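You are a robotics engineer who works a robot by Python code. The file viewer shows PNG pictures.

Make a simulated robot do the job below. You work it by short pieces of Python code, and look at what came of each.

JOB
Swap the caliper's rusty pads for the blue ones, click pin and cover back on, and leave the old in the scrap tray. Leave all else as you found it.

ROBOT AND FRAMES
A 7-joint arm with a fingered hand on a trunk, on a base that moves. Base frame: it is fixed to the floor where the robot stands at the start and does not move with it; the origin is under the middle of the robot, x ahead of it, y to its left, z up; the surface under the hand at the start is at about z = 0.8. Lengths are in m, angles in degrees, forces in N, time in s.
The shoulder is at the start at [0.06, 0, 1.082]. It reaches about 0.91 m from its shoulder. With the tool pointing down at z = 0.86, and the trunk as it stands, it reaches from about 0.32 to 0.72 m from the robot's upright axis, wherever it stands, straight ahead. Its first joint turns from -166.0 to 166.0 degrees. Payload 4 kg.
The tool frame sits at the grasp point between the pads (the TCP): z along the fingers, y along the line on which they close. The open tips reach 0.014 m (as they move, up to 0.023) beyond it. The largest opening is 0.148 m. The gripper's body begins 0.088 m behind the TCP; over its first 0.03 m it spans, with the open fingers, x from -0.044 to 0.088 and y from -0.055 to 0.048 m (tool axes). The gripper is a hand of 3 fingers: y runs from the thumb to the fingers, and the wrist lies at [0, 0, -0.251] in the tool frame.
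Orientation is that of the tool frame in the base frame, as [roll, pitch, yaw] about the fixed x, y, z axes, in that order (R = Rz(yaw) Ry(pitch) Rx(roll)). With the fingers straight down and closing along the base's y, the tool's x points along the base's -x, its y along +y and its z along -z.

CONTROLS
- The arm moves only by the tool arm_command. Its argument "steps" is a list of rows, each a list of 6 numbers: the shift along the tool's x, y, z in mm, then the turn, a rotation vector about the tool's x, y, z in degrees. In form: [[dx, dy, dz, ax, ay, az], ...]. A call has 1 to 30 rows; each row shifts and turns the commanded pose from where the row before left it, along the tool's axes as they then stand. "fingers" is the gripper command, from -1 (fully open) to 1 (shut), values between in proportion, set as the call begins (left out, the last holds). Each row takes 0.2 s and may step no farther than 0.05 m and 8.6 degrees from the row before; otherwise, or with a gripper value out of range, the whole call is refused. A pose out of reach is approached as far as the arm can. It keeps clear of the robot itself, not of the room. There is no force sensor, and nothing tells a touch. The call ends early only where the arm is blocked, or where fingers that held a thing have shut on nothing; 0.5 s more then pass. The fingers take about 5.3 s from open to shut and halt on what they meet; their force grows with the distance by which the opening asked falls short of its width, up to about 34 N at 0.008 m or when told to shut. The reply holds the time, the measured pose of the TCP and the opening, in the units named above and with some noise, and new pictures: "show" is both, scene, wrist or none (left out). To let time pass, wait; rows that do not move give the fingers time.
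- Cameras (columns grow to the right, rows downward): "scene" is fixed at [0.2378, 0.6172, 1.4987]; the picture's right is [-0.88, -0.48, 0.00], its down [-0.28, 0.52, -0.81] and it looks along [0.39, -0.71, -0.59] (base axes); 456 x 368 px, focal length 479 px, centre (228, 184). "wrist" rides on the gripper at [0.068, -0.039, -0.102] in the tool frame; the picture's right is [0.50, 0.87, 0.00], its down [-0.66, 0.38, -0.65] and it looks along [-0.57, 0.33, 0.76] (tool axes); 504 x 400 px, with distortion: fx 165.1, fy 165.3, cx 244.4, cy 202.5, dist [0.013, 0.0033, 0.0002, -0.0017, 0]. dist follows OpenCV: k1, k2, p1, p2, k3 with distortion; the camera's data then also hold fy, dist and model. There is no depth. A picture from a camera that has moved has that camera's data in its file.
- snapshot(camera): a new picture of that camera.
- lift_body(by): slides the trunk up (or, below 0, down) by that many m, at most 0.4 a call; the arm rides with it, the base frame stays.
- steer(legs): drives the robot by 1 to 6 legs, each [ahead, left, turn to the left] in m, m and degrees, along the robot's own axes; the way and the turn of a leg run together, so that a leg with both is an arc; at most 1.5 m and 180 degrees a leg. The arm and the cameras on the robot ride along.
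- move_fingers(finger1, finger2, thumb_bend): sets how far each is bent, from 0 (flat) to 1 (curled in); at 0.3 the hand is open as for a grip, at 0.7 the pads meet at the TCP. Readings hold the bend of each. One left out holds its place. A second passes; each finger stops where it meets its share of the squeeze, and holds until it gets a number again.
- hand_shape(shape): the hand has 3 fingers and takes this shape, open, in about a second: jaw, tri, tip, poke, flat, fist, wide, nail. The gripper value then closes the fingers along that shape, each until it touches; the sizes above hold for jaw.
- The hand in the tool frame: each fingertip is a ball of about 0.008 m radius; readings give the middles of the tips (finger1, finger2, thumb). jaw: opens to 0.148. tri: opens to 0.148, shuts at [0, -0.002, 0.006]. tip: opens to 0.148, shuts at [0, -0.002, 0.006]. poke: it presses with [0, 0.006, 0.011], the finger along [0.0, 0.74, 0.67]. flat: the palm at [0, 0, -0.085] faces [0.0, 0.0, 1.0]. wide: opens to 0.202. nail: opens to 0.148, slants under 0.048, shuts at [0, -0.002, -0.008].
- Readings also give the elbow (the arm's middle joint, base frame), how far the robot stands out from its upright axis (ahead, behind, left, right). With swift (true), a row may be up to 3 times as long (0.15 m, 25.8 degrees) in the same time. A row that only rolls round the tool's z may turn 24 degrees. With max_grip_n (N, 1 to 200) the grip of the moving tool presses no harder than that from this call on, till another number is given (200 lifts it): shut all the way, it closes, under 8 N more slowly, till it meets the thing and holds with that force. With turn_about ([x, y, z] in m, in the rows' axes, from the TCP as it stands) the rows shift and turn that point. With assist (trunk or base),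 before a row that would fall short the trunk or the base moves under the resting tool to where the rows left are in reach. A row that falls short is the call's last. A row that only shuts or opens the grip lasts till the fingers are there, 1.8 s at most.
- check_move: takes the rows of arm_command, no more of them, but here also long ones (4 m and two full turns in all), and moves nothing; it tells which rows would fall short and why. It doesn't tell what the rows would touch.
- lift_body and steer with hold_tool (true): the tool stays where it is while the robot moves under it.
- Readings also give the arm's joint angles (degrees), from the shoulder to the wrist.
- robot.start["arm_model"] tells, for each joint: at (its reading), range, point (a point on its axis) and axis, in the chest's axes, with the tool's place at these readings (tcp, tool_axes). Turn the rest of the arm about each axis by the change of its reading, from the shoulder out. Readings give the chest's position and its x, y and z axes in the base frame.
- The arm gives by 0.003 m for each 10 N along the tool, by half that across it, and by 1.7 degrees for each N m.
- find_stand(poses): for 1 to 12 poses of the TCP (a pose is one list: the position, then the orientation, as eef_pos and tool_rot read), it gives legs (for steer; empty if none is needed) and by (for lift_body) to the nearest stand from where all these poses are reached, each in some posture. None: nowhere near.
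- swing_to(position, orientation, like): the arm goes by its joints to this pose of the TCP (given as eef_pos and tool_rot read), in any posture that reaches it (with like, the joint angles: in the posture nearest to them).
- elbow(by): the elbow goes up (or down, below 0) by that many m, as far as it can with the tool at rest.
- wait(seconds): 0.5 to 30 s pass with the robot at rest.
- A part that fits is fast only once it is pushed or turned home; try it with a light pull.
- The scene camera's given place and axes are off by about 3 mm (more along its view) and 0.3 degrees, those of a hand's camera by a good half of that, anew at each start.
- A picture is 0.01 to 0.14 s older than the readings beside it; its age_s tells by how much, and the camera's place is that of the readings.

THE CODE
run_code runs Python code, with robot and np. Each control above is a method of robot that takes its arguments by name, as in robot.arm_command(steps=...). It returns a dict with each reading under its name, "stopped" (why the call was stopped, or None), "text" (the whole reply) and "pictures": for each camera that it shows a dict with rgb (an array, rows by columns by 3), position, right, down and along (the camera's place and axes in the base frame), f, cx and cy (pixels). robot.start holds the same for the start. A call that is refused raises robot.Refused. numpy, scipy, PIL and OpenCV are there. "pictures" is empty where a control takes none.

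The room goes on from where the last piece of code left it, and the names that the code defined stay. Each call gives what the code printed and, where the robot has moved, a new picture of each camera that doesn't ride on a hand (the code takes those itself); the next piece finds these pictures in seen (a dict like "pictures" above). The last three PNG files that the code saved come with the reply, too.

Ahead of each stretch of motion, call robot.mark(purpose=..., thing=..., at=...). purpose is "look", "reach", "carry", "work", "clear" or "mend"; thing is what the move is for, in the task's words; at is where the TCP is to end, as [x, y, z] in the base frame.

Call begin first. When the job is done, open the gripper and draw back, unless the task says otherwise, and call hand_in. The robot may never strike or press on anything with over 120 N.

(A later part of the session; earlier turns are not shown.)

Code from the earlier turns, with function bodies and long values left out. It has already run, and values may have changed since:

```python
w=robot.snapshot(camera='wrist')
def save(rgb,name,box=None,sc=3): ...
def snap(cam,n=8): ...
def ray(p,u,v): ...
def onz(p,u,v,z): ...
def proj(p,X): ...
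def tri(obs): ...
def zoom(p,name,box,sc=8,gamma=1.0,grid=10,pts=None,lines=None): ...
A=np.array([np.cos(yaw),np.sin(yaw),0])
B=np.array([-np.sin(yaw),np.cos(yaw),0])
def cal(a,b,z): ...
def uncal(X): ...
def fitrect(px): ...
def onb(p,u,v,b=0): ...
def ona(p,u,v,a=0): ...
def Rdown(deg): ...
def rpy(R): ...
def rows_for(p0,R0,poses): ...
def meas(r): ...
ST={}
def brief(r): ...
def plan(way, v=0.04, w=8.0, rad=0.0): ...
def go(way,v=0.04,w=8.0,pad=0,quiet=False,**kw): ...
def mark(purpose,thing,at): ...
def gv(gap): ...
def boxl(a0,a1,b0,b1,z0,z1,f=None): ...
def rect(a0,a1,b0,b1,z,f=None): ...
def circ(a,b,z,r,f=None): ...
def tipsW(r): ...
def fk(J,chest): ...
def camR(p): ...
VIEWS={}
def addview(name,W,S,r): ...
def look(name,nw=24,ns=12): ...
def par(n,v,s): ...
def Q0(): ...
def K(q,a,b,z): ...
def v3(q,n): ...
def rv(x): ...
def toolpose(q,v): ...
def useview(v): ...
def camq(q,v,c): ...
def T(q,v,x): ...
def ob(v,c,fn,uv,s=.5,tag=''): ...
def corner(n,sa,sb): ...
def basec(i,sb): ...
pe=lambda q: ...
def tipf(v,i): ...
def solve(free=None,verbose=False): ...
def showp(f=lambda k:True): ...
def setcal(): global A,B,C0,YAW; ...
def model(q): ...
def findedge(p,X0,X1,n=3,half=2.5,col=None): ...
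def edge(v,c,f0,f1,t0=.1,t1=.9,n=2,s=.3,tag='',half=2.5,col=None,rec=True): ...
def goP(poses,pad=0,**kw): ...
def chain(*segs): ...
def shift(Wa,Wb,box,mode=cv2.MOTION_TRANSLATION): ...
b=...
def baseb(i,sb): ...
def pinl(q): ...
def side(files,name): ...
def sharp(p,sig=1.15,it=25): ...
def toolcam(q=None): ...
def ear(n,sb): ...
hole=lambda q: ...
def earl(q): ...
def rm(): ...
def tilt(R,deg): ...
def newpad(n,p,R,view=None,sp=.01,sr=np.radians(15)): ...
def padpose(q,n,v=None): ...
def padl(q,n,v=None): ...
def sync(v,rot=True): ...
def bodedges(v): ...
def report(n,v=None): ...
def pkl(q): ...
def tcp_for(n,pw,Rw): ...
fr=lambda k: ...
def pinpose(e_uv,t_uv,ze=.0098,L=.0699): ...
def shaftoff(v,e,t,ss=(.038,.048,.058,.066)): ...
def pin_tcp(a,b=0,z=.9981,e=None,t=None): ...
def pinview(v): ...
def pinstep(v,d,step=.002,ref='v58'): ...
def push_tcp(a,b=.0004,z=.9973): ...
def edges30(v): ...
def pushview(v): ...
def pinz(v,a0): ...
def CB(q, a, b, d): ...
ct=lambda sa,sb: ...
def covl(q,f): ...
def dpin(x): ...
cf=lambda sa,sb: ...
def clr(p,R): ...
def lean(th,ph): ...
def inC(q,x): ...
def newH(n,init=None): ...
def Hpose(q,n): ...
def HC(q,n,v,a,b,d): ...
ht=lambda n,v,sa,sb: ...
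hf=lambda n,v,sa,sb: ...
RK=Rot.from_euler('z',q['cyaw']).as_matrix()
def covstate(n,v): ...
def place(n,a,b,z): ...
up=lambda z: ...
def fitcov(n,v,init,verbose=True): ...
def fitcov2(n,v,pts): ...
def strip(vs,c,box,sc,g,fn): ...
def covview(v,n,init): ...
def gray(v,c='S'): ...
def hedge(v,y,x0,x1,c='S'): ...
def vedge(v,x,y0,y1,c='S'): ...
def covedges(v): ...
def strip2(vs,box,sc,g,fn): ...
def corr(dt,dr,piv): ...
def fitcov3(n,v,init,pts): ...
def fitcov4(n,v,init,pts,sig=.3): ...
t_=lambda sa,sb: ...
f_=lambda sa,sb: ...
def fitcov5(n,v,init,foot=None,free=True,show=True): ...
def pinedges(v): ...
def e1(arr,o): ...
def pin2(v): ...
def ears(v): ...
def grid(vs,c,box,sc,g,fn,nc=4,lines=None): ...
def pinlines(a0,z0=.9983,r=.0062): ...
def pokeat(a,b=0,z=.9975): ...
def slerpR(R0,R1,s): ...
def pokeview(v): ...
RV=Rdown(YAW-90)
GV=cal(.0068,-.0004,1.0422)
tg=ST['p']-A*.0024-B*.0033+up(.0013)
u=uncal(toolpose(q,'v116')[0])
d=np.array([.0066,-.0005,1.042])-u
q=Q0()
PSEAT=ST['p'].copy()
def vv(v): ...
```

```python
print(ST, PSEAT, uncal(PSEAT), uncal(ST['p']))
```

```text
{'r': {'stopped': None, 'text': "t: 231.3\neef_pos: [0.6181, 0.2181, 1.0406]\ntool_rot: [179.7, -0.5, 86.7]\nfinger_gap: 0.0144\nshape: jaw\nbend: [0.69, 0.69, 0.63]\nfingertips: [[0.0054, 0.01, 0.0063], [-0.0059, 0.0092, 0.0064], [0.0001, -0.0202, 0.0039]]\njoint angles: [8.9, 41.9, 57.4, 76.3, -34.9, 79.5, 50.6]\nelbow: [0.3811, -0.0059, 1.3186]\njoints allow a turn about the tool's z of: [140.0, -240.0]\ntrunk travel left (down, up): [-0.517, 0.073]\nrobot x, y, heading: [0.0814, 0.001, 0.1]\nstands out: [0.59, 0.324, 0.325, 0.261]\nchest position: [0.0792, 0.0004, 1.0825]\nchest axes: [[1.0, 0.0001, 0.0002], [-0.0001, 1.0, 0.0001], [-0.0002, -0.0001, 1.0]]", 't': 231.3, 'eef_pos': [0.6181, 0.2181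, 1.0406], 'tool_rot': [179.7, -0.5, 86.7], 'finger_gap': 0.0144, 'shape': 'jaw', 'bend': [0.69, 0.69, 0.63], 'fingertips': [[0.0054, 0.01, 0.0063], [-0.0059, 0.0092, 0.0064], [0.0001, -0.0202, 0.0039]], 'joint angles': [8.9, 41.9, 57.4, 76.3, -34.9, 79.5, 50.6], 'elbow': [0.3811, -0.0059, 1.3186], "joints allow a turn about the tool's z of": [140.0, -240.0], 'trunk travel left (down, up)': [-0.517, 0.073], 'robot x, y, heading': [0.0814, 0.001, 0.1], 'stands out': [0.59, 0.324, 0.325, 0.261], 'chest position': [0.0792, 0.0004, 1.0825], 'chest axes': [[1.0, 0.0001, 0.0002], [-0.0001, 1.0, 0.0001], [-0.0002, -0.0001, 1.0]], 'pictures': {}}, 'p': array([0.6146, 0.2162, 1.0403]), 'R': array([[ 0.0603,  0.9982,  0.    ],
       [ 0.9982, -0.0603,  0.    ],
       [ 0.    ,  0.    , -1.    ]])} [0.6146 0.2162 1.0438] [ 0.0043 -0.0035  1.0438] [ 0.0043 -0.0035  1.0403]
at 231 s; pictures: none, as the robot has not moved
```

```python
tp=PSEAT+up(.0006)
mark('work','cover',tp)
r=go([(tp,RV)],v=.002,pad=1)
vv('v120')
```

```text
t 232.4 stop None p [0.6183 0.2183 1.0406] cal [ 0.0079 -0.0012  1.0406] rot [179.7, -0.2, 86.7] gap 0.0144 bend [0.69, 0.69, 0.63]
  tips [[0.005, 0.0087, 0.0056], [-0.0059, 0.0092, 0.0064], [0.0001, -0.0202, 0.0039]] J [8.6, 41.9, 57.2, 76.0, -34.9, 79.9, 50.5] chest [0.0796, 0.0003, 1.0822]
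  err mm [ 3.7  2.1 -3.8] deg [ 0.18 -0.31  0.16]
v120 eef [ 0.0079 -0.0012  1.0406] cam [ 0.008  -0.0017  1.0416] fk [ 0.0071 -0.001   1.0422] cmd [ 0.0043 -0.0035  1.0444] rot [179.71  -0.17  86.79]
cost 541.3 n 1113
[   7.5   -1.6 1041.3] cover in hand (array([-0.08,  0.28]), 0.999)
v117 far leg low 155.20 high 154.32 | near leg low 111.13 | far foot bottom 238.14 | near foot bottom 263.51 ref 102.24
v120 far leg low 155.19 high 154.28 | near leg low 111.12 | far foot bottom 238.13 | near foot bottom 263.51 ref 102.22
v120 end 162.29 top 249.87 bottom 261.28
at 232 s; pictures: scene, b.png, a.png
```

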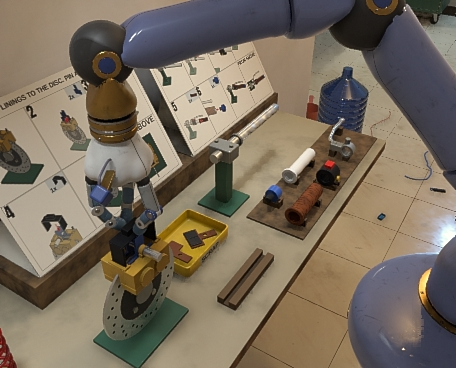

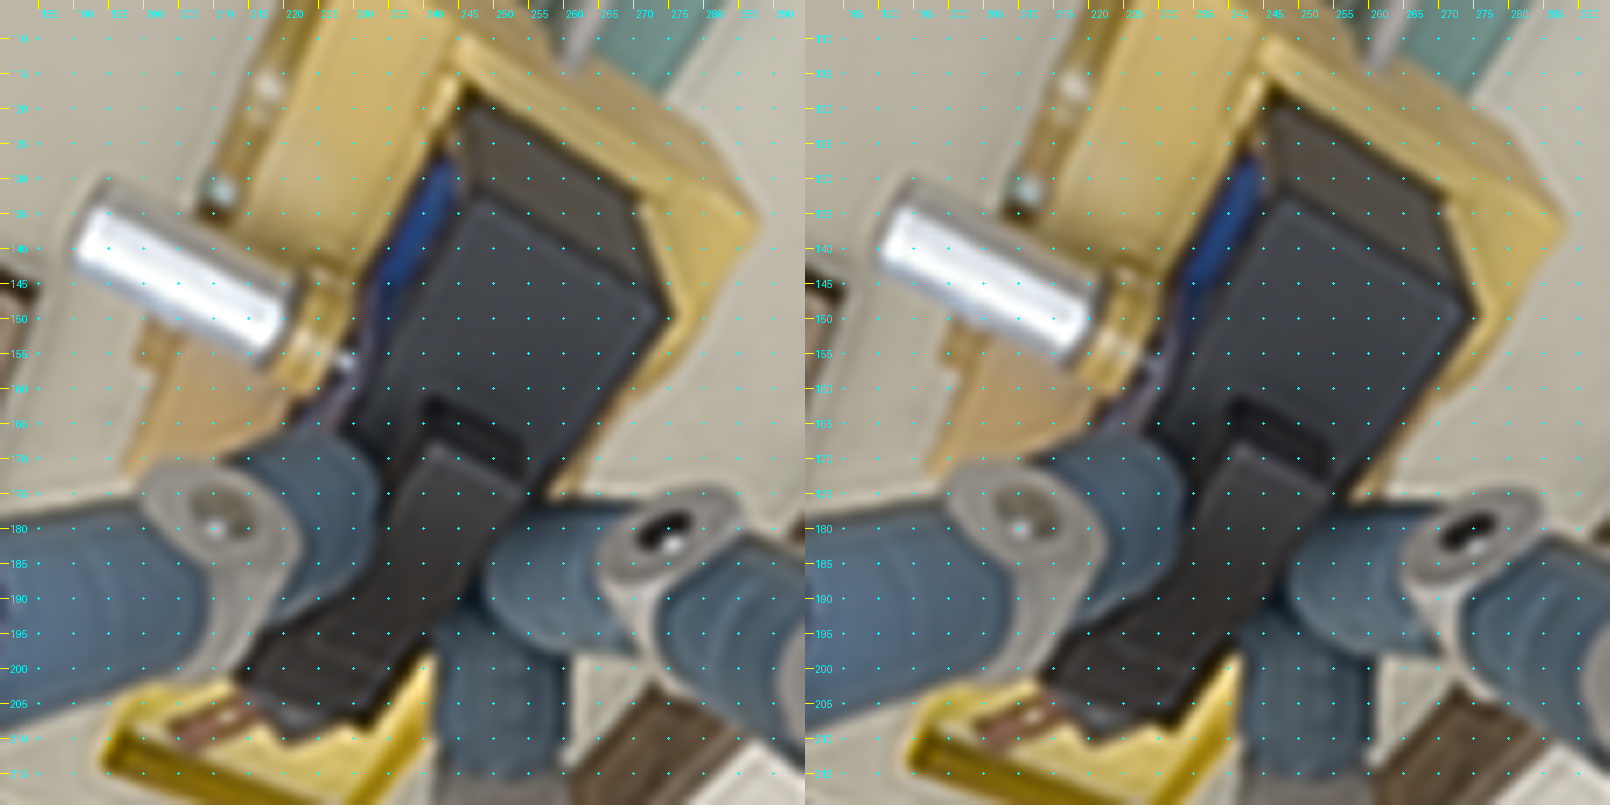

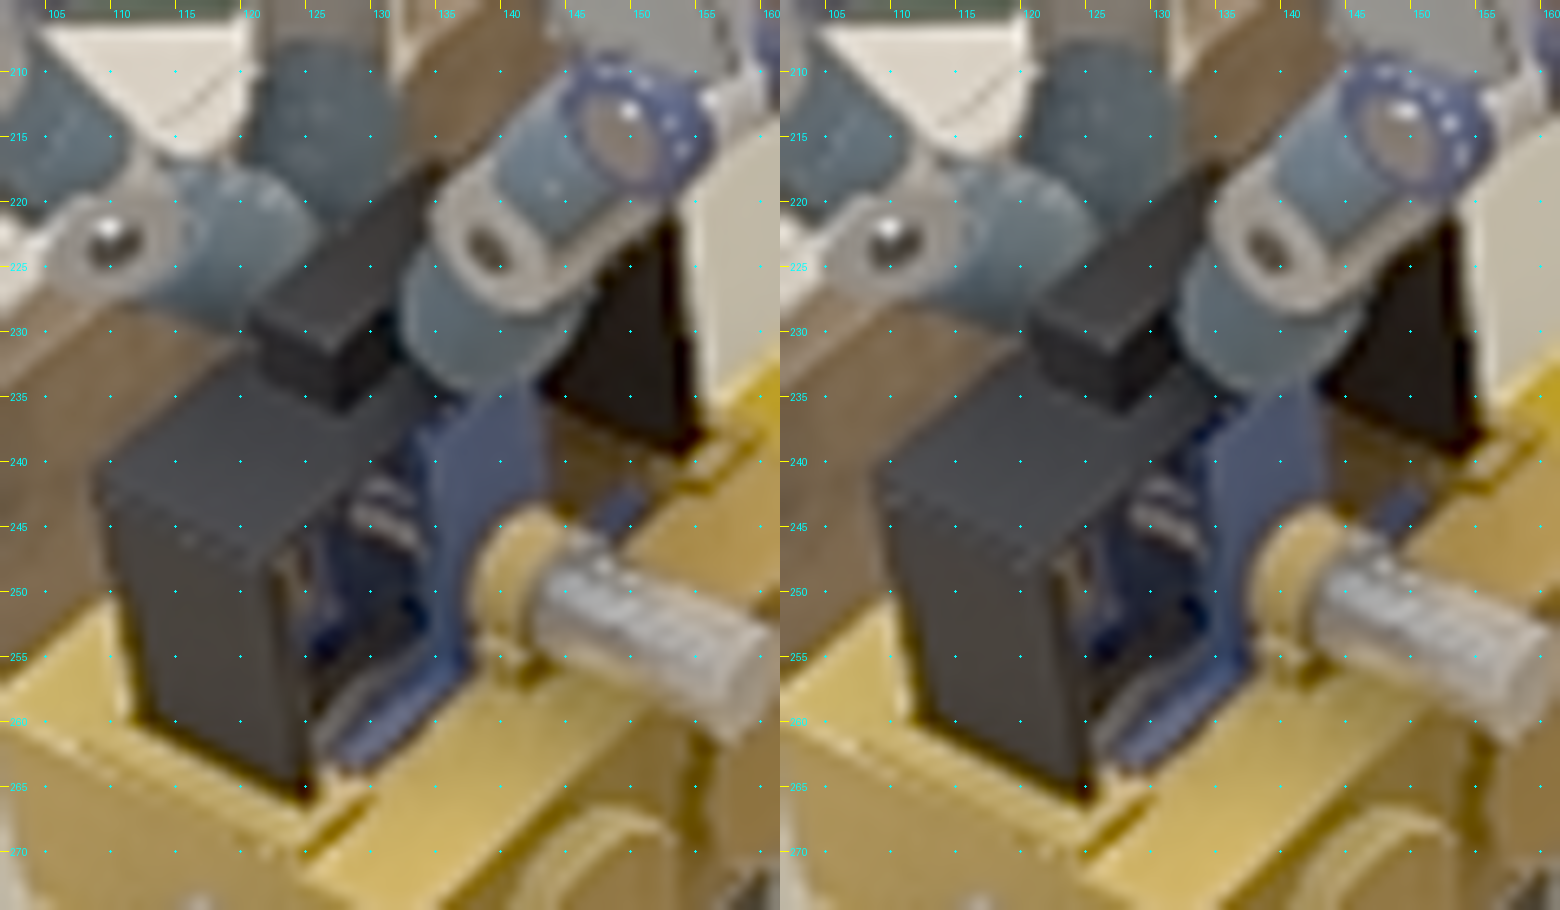

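```python
mark('clear','cover',cal(-0.08,0,1.14))
r=robot.move_fingers(finger1=.6,finger2=.6,thumb_bend=.56); brief(r)
vv('v121')
```

```text
t 233.5 stop None p [0.6167 0.2191 1.0427] cal [ 0.0063 -0.0005  1.0427] rot [179.9, -0.3, 86.8] gap 0.0379 bend [0.6, 0.6, 0.55]
  tips [[0.0215, 0.0136, 0.0061], [-0.0216, 0.014, 0.0058], [0.0005, -0.0342, 0.006]] J [8.6, 42.0, 57.3, 75.9, -34.7, 79.9, 50.5] chest [0.0795, 0.0006, 1.0823]
  err mm [ 2.1  2.9 -1.7] deg [ 0.29 -0.12  0.26]
v121 eef [ 0.0063 -0.0005  1.0427] cam [ 0.0068 -0.0014  1.0416] fk [0.0066 0.0003 1.0423] cmd [ 0.0043 -0.0035  1.0444] rot [179.9   -0.29  86.76]
cost 542.8 n 1119
[   6.7   -0.4 1042.2] cover in hand (array([-0.39,  1.36]), 0.763)
v117 far leg low 155.20 high 154.32 | near leg low 111.13 | far foot bottom 238.14 | near foot bottom 263.51 ref 102.24
v121 far leg low 155.36 high 156.66 | near leg low 111.13 | far foot bottom 232.18 | near foot bottom 263.51 ref 102.22
v121 end 162.29 top 249.87 bottom 261.28
at 234 s; pictures: scene, b.png, a.png
```

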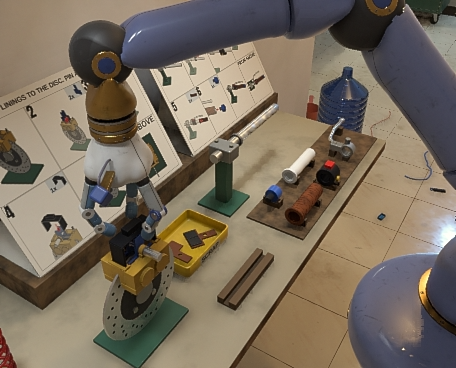

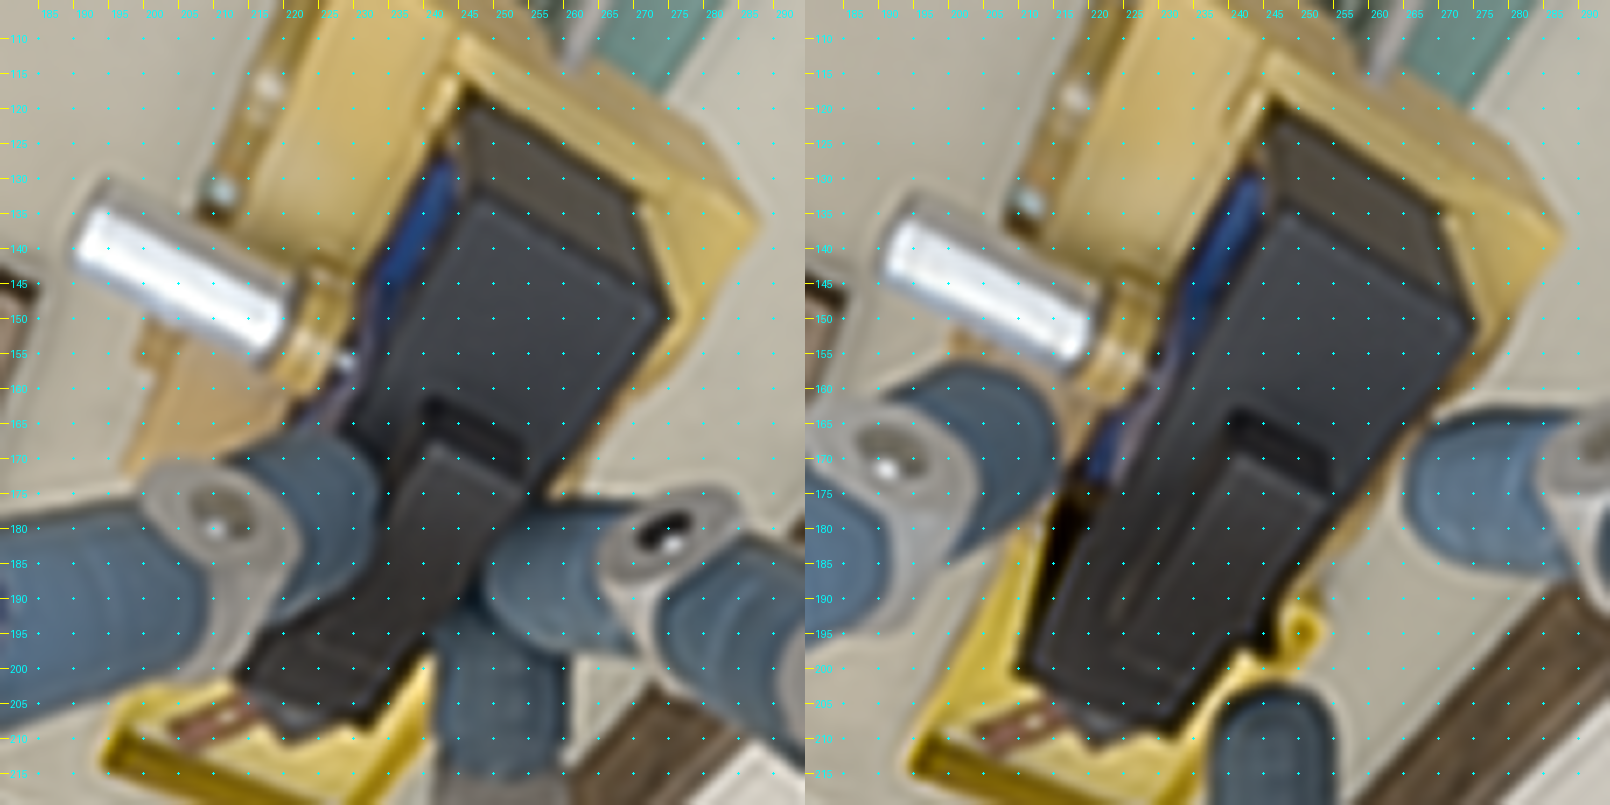

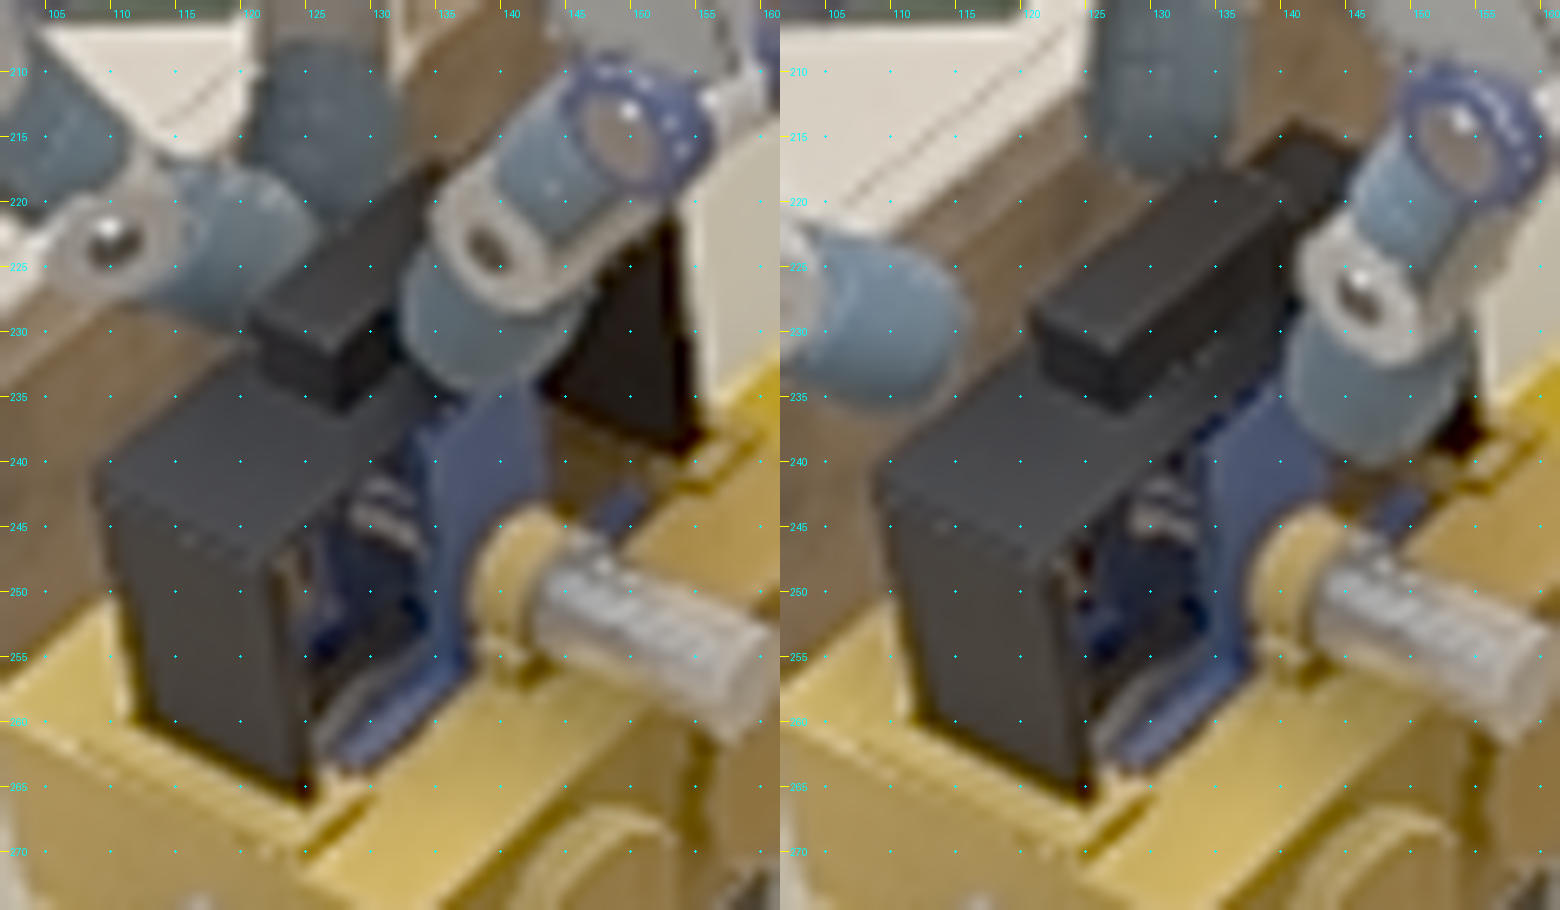

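```python
pe=cal(-0.09,0,1.15)
mark('clear','cover',pe)
p1=ST['p']+up(.028)
poses=plan([(p1,RV),(pe,RV)],.02,8.0)
print(robot.check_move(steps=rows_for(ST['p'],ST['R'],poses))['text'])
```

```text
every row is in reach
fingertips at the last pose, as now bent (base frame): [[0.538, 0.248, 1.143], [0.535, 0.204, 1.143], [0.489, 0.229, 1.143]]
at 234 s; pictures: scene
```

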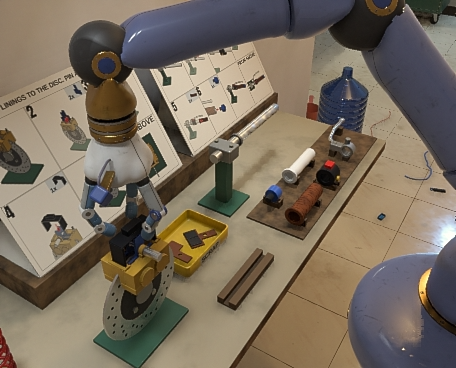

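```python
mark('clear','cover',pe)
r=go([(p1,RV)],v=.014)
r=go([(cal(-0.012,-0.002,1.10),RV),(pe,RV)],v=.014,fingers=-1)
look('v122')
covedges('v117'); covedges('v122'); pinedges('v122')
print(list(VIEWS.keys())[:3])
```

```text
t 234.7 stop None p [0.6146 0.2171 1.0708] cal [ 0.0043 -0.0026  1.0708] rot [179.9, -0.3, 86.8] gap 0.0375 bend [0.6, 0.6, 0.56]
  tips [[0.0222, 0.0125, 0.0063], [-0.0237, 0.0129, 0.0052], [0.0005, -0.0342, 0.006]] J [8.1, 40.4, 57.6, 72.7, -33.3, 83.7, 49.2] chest [0.0795, 0.0006, 1.0823]
  err mm [ 0.   0.9 -1.6] deg [ 0.29 -0.12  0.26]
t 237.2 stop None p [0.5237 0.2287 1.149 ] cal [-0.0871  0.0035  1.149 ] rot [179.9, -0.3, 86.8] gap 0.1468 bend [0.3, 0.3, 0.31]
  tips [[0.0711, 0.0412, 0.0061], [-0.0702, 0.0414, 0.006], [0.0001, -0.0822, 0.006]] J [15.2, 25.1, 65.7, 81.7, -22.7, 87.3, 52.5] chest [0.0795, 0.0006, 1.082]
  err mm [ 3.1  3.3 -1. ] deg [ 0.29 -0.12  0.26]
v122 eef [-0.0871  0.0035  1.149 ] cam [-0.0879  0.0015  1.149 ] fk [-0.0884  0.0038  1.1491] cmd [-0.09  0.    1.15] rot [179.9   -0.31  86.84]
v117 far leg low 155.20 high 154.32 | near leg low 111.13 | far foot bottom 238.14 | near foot bottom 263.51 ref 102.24
v122 far leg low 155.19 high 154.32 | near leg low 111.13 | far foot bottom 238.37 | near foot bottom 263.50 ref 102.23
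v122 end 162.33 top 249.93 bottom 261.29
['v0', 'v2', 'v3']
at 237 s; pictures: scene
```

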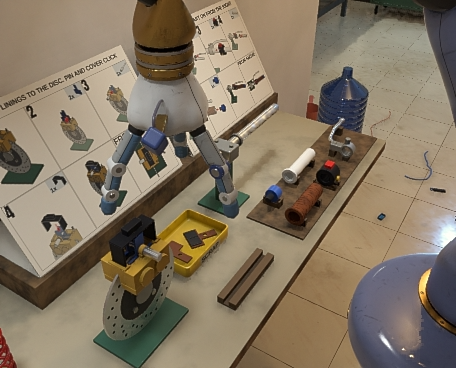

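```python
covedges('v0'); pinedges('v0'); covedges('v122'); pinedges('v122')
strip(['v0','v122'],'S',(96,205,176,295),10,.6,'a.png')
from PIL import Image
a=np.clip(VIEWS['v0']['S'],0,255).astype(np.uint8); b=np.clip(VIEWS['v122']['S'],0,255).astype(np.uint8)
Image.fromarray(np.hstack([a,b])).resize((456*4,368*2),Image.LANCZOS).save('b.png')
w=np.clip(VIEWS['v122']['W'],0,255).astype(np.uint8)
Image.fromarray(w[100:300,150:380]).resize((230*5,200*5),Image.LANCZOS).save('c.png')
```

```text
v0 far leg low 155.19 high 154.33 | near leg low 111.12 | far foot bottom 238.11 | near foot bottom 263.50 ref 102.22
v0 end 162.36 top 249.96 bottom 261.22
v122 far leg low 155.19 high 154.32 | near leg low 111.13 | far foot bottom 238.37 | near foot bottom 263.50 ref 102.23
v122 end 162.33 top 249.93 bottom 261.29
Traceback (most recent call last):
  File "code167", line 4, in <module>
    a=np.clip(VIEWS['v0']['S'],0,255).astype(np.uint8); b=np.clip(VIEWS['v122']['S'],0,255).astype(np.uint8)
      ~~~~~~~^^^^^^^^^^^^^^^^^^^^^^^^
TypeError: '>=' not supported between instances of 'dict' and 'int'
at 237 s; pictures: a.png
```

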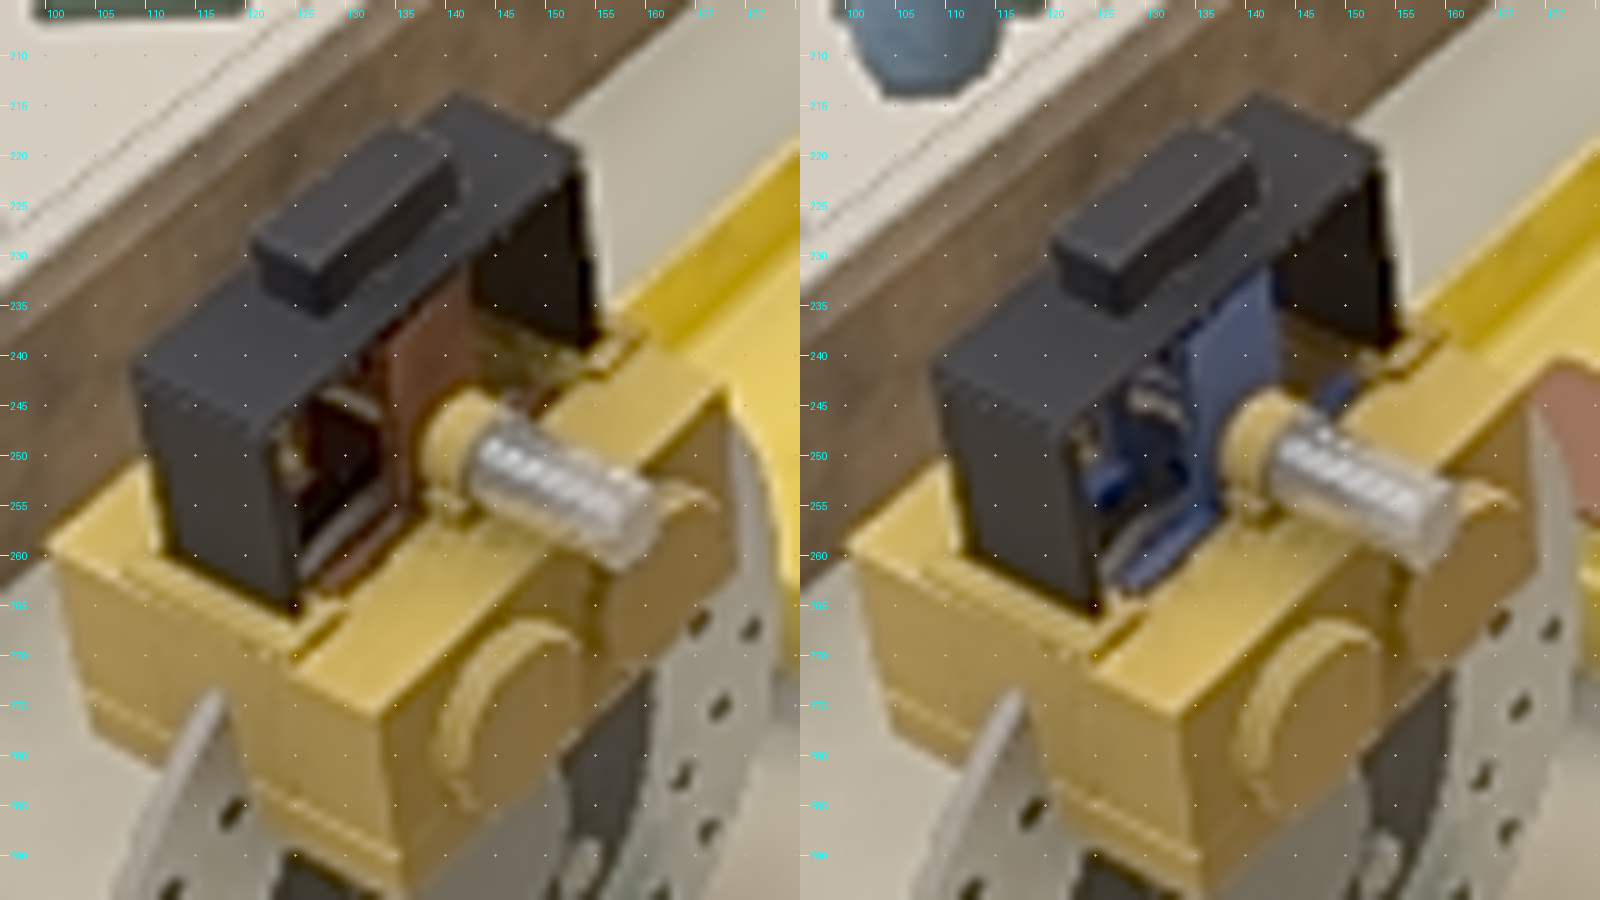

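```python
f8=lambda d:np.clip(d['rgb'],0,255).astype(np.uint8)
a_=f8(VIEWS['v0']['S']); b_=f8(VIEWS['v122']['S'])
Image.fromarray(np.hstack([a_,b_])).resize((456*4,368*2),Image.LANCZOS).save('b.png')
w_=f8(VIEWS['v122']['W'])
Image.fromarray(w_[110:310,150:380]).resize((230*5,200*5),Image.LANCZOS).save('c.png')
strip(['v0','v122'],'S',(160,200,280,315),7,.8,'a.png')
```

```text
at 237 s; pictures: b.png, c.png, a.png
```

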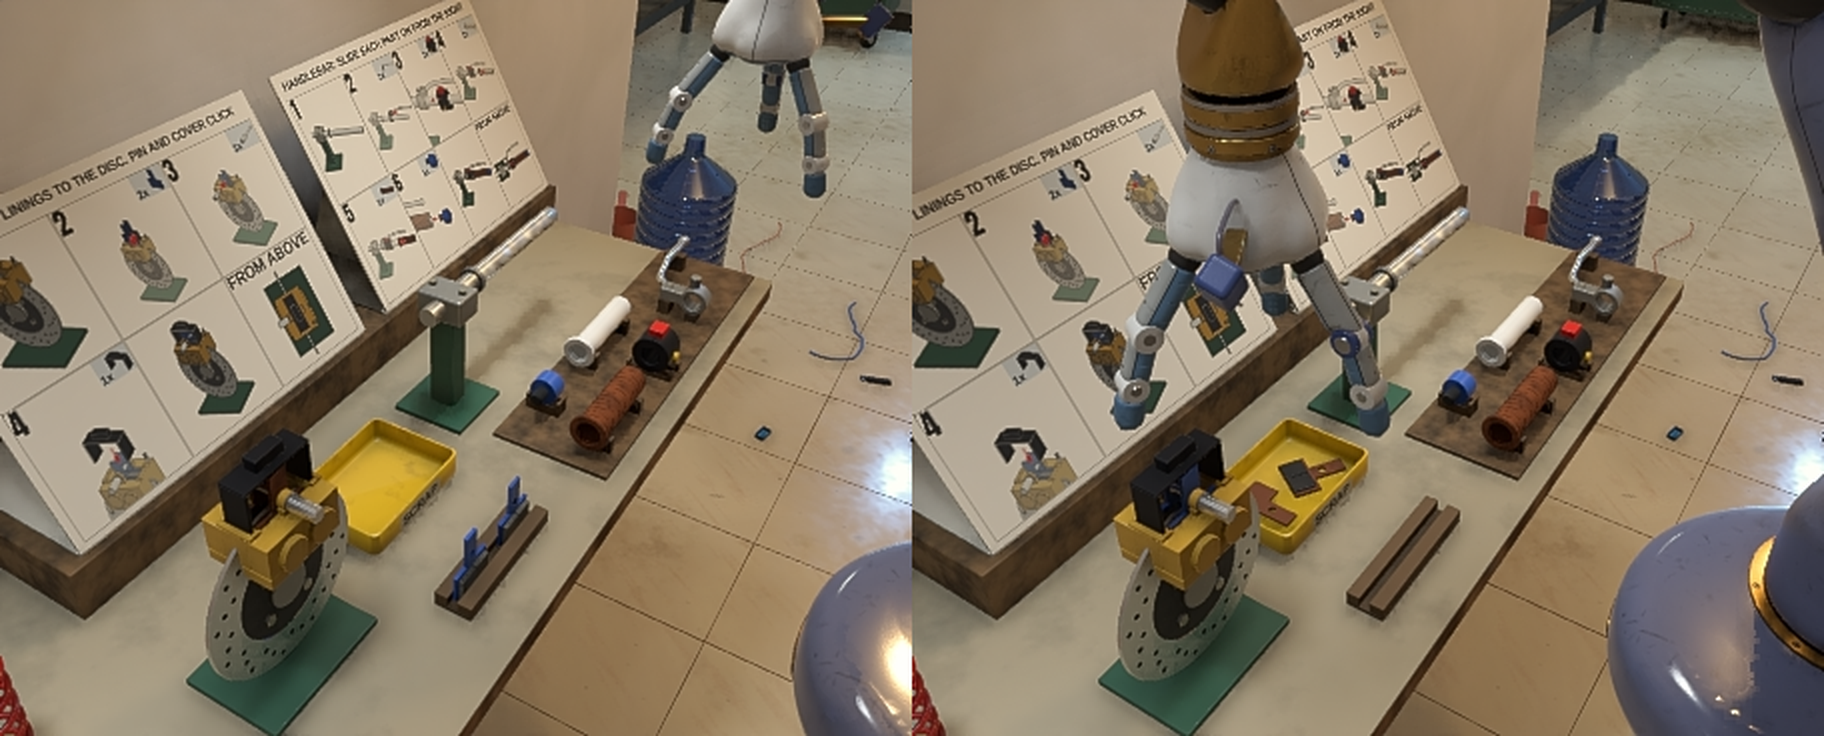

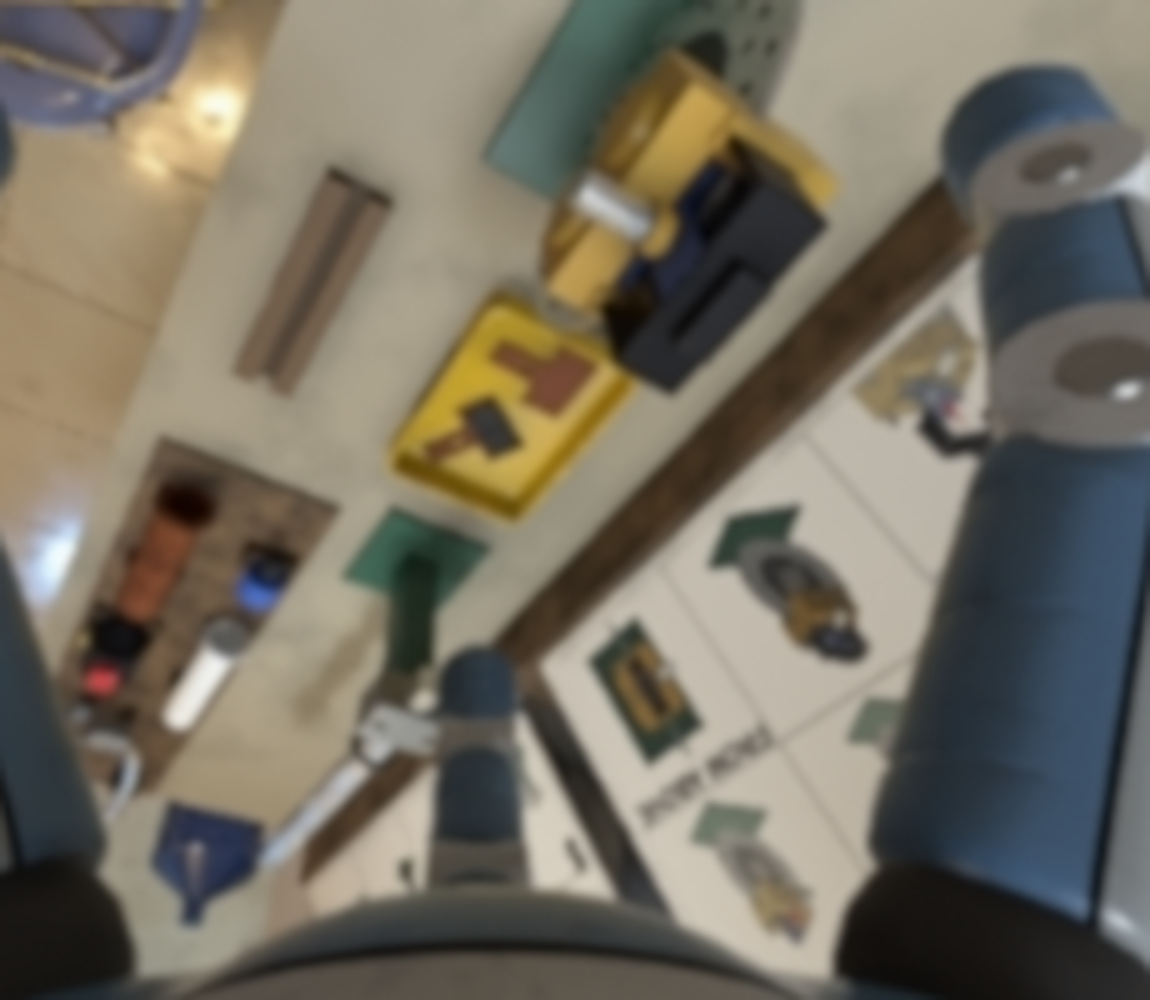

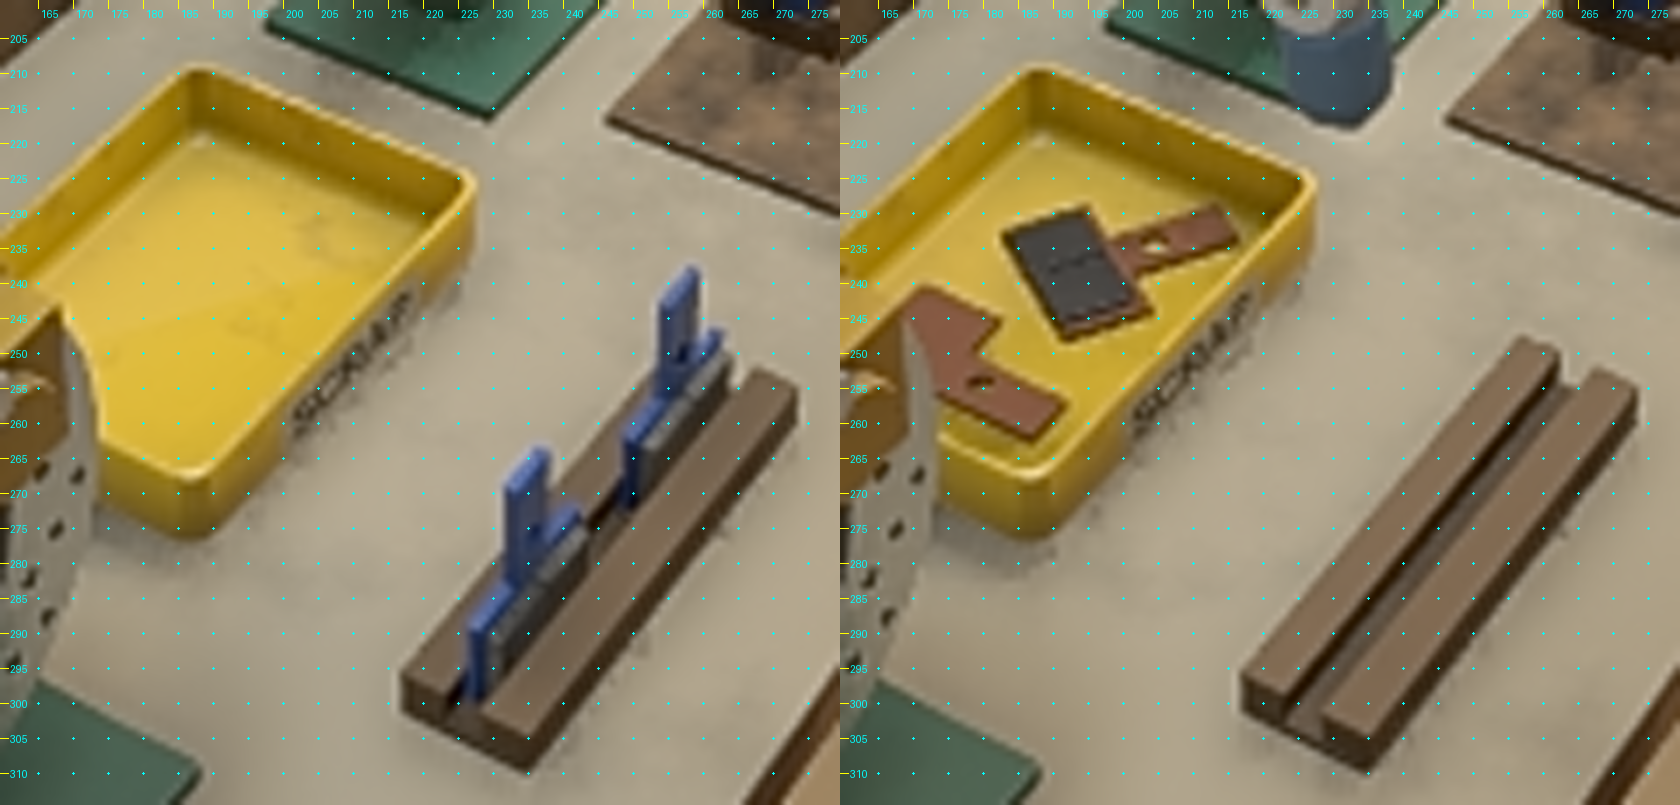

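Request:
hand_in()

```text
Handed in.
```

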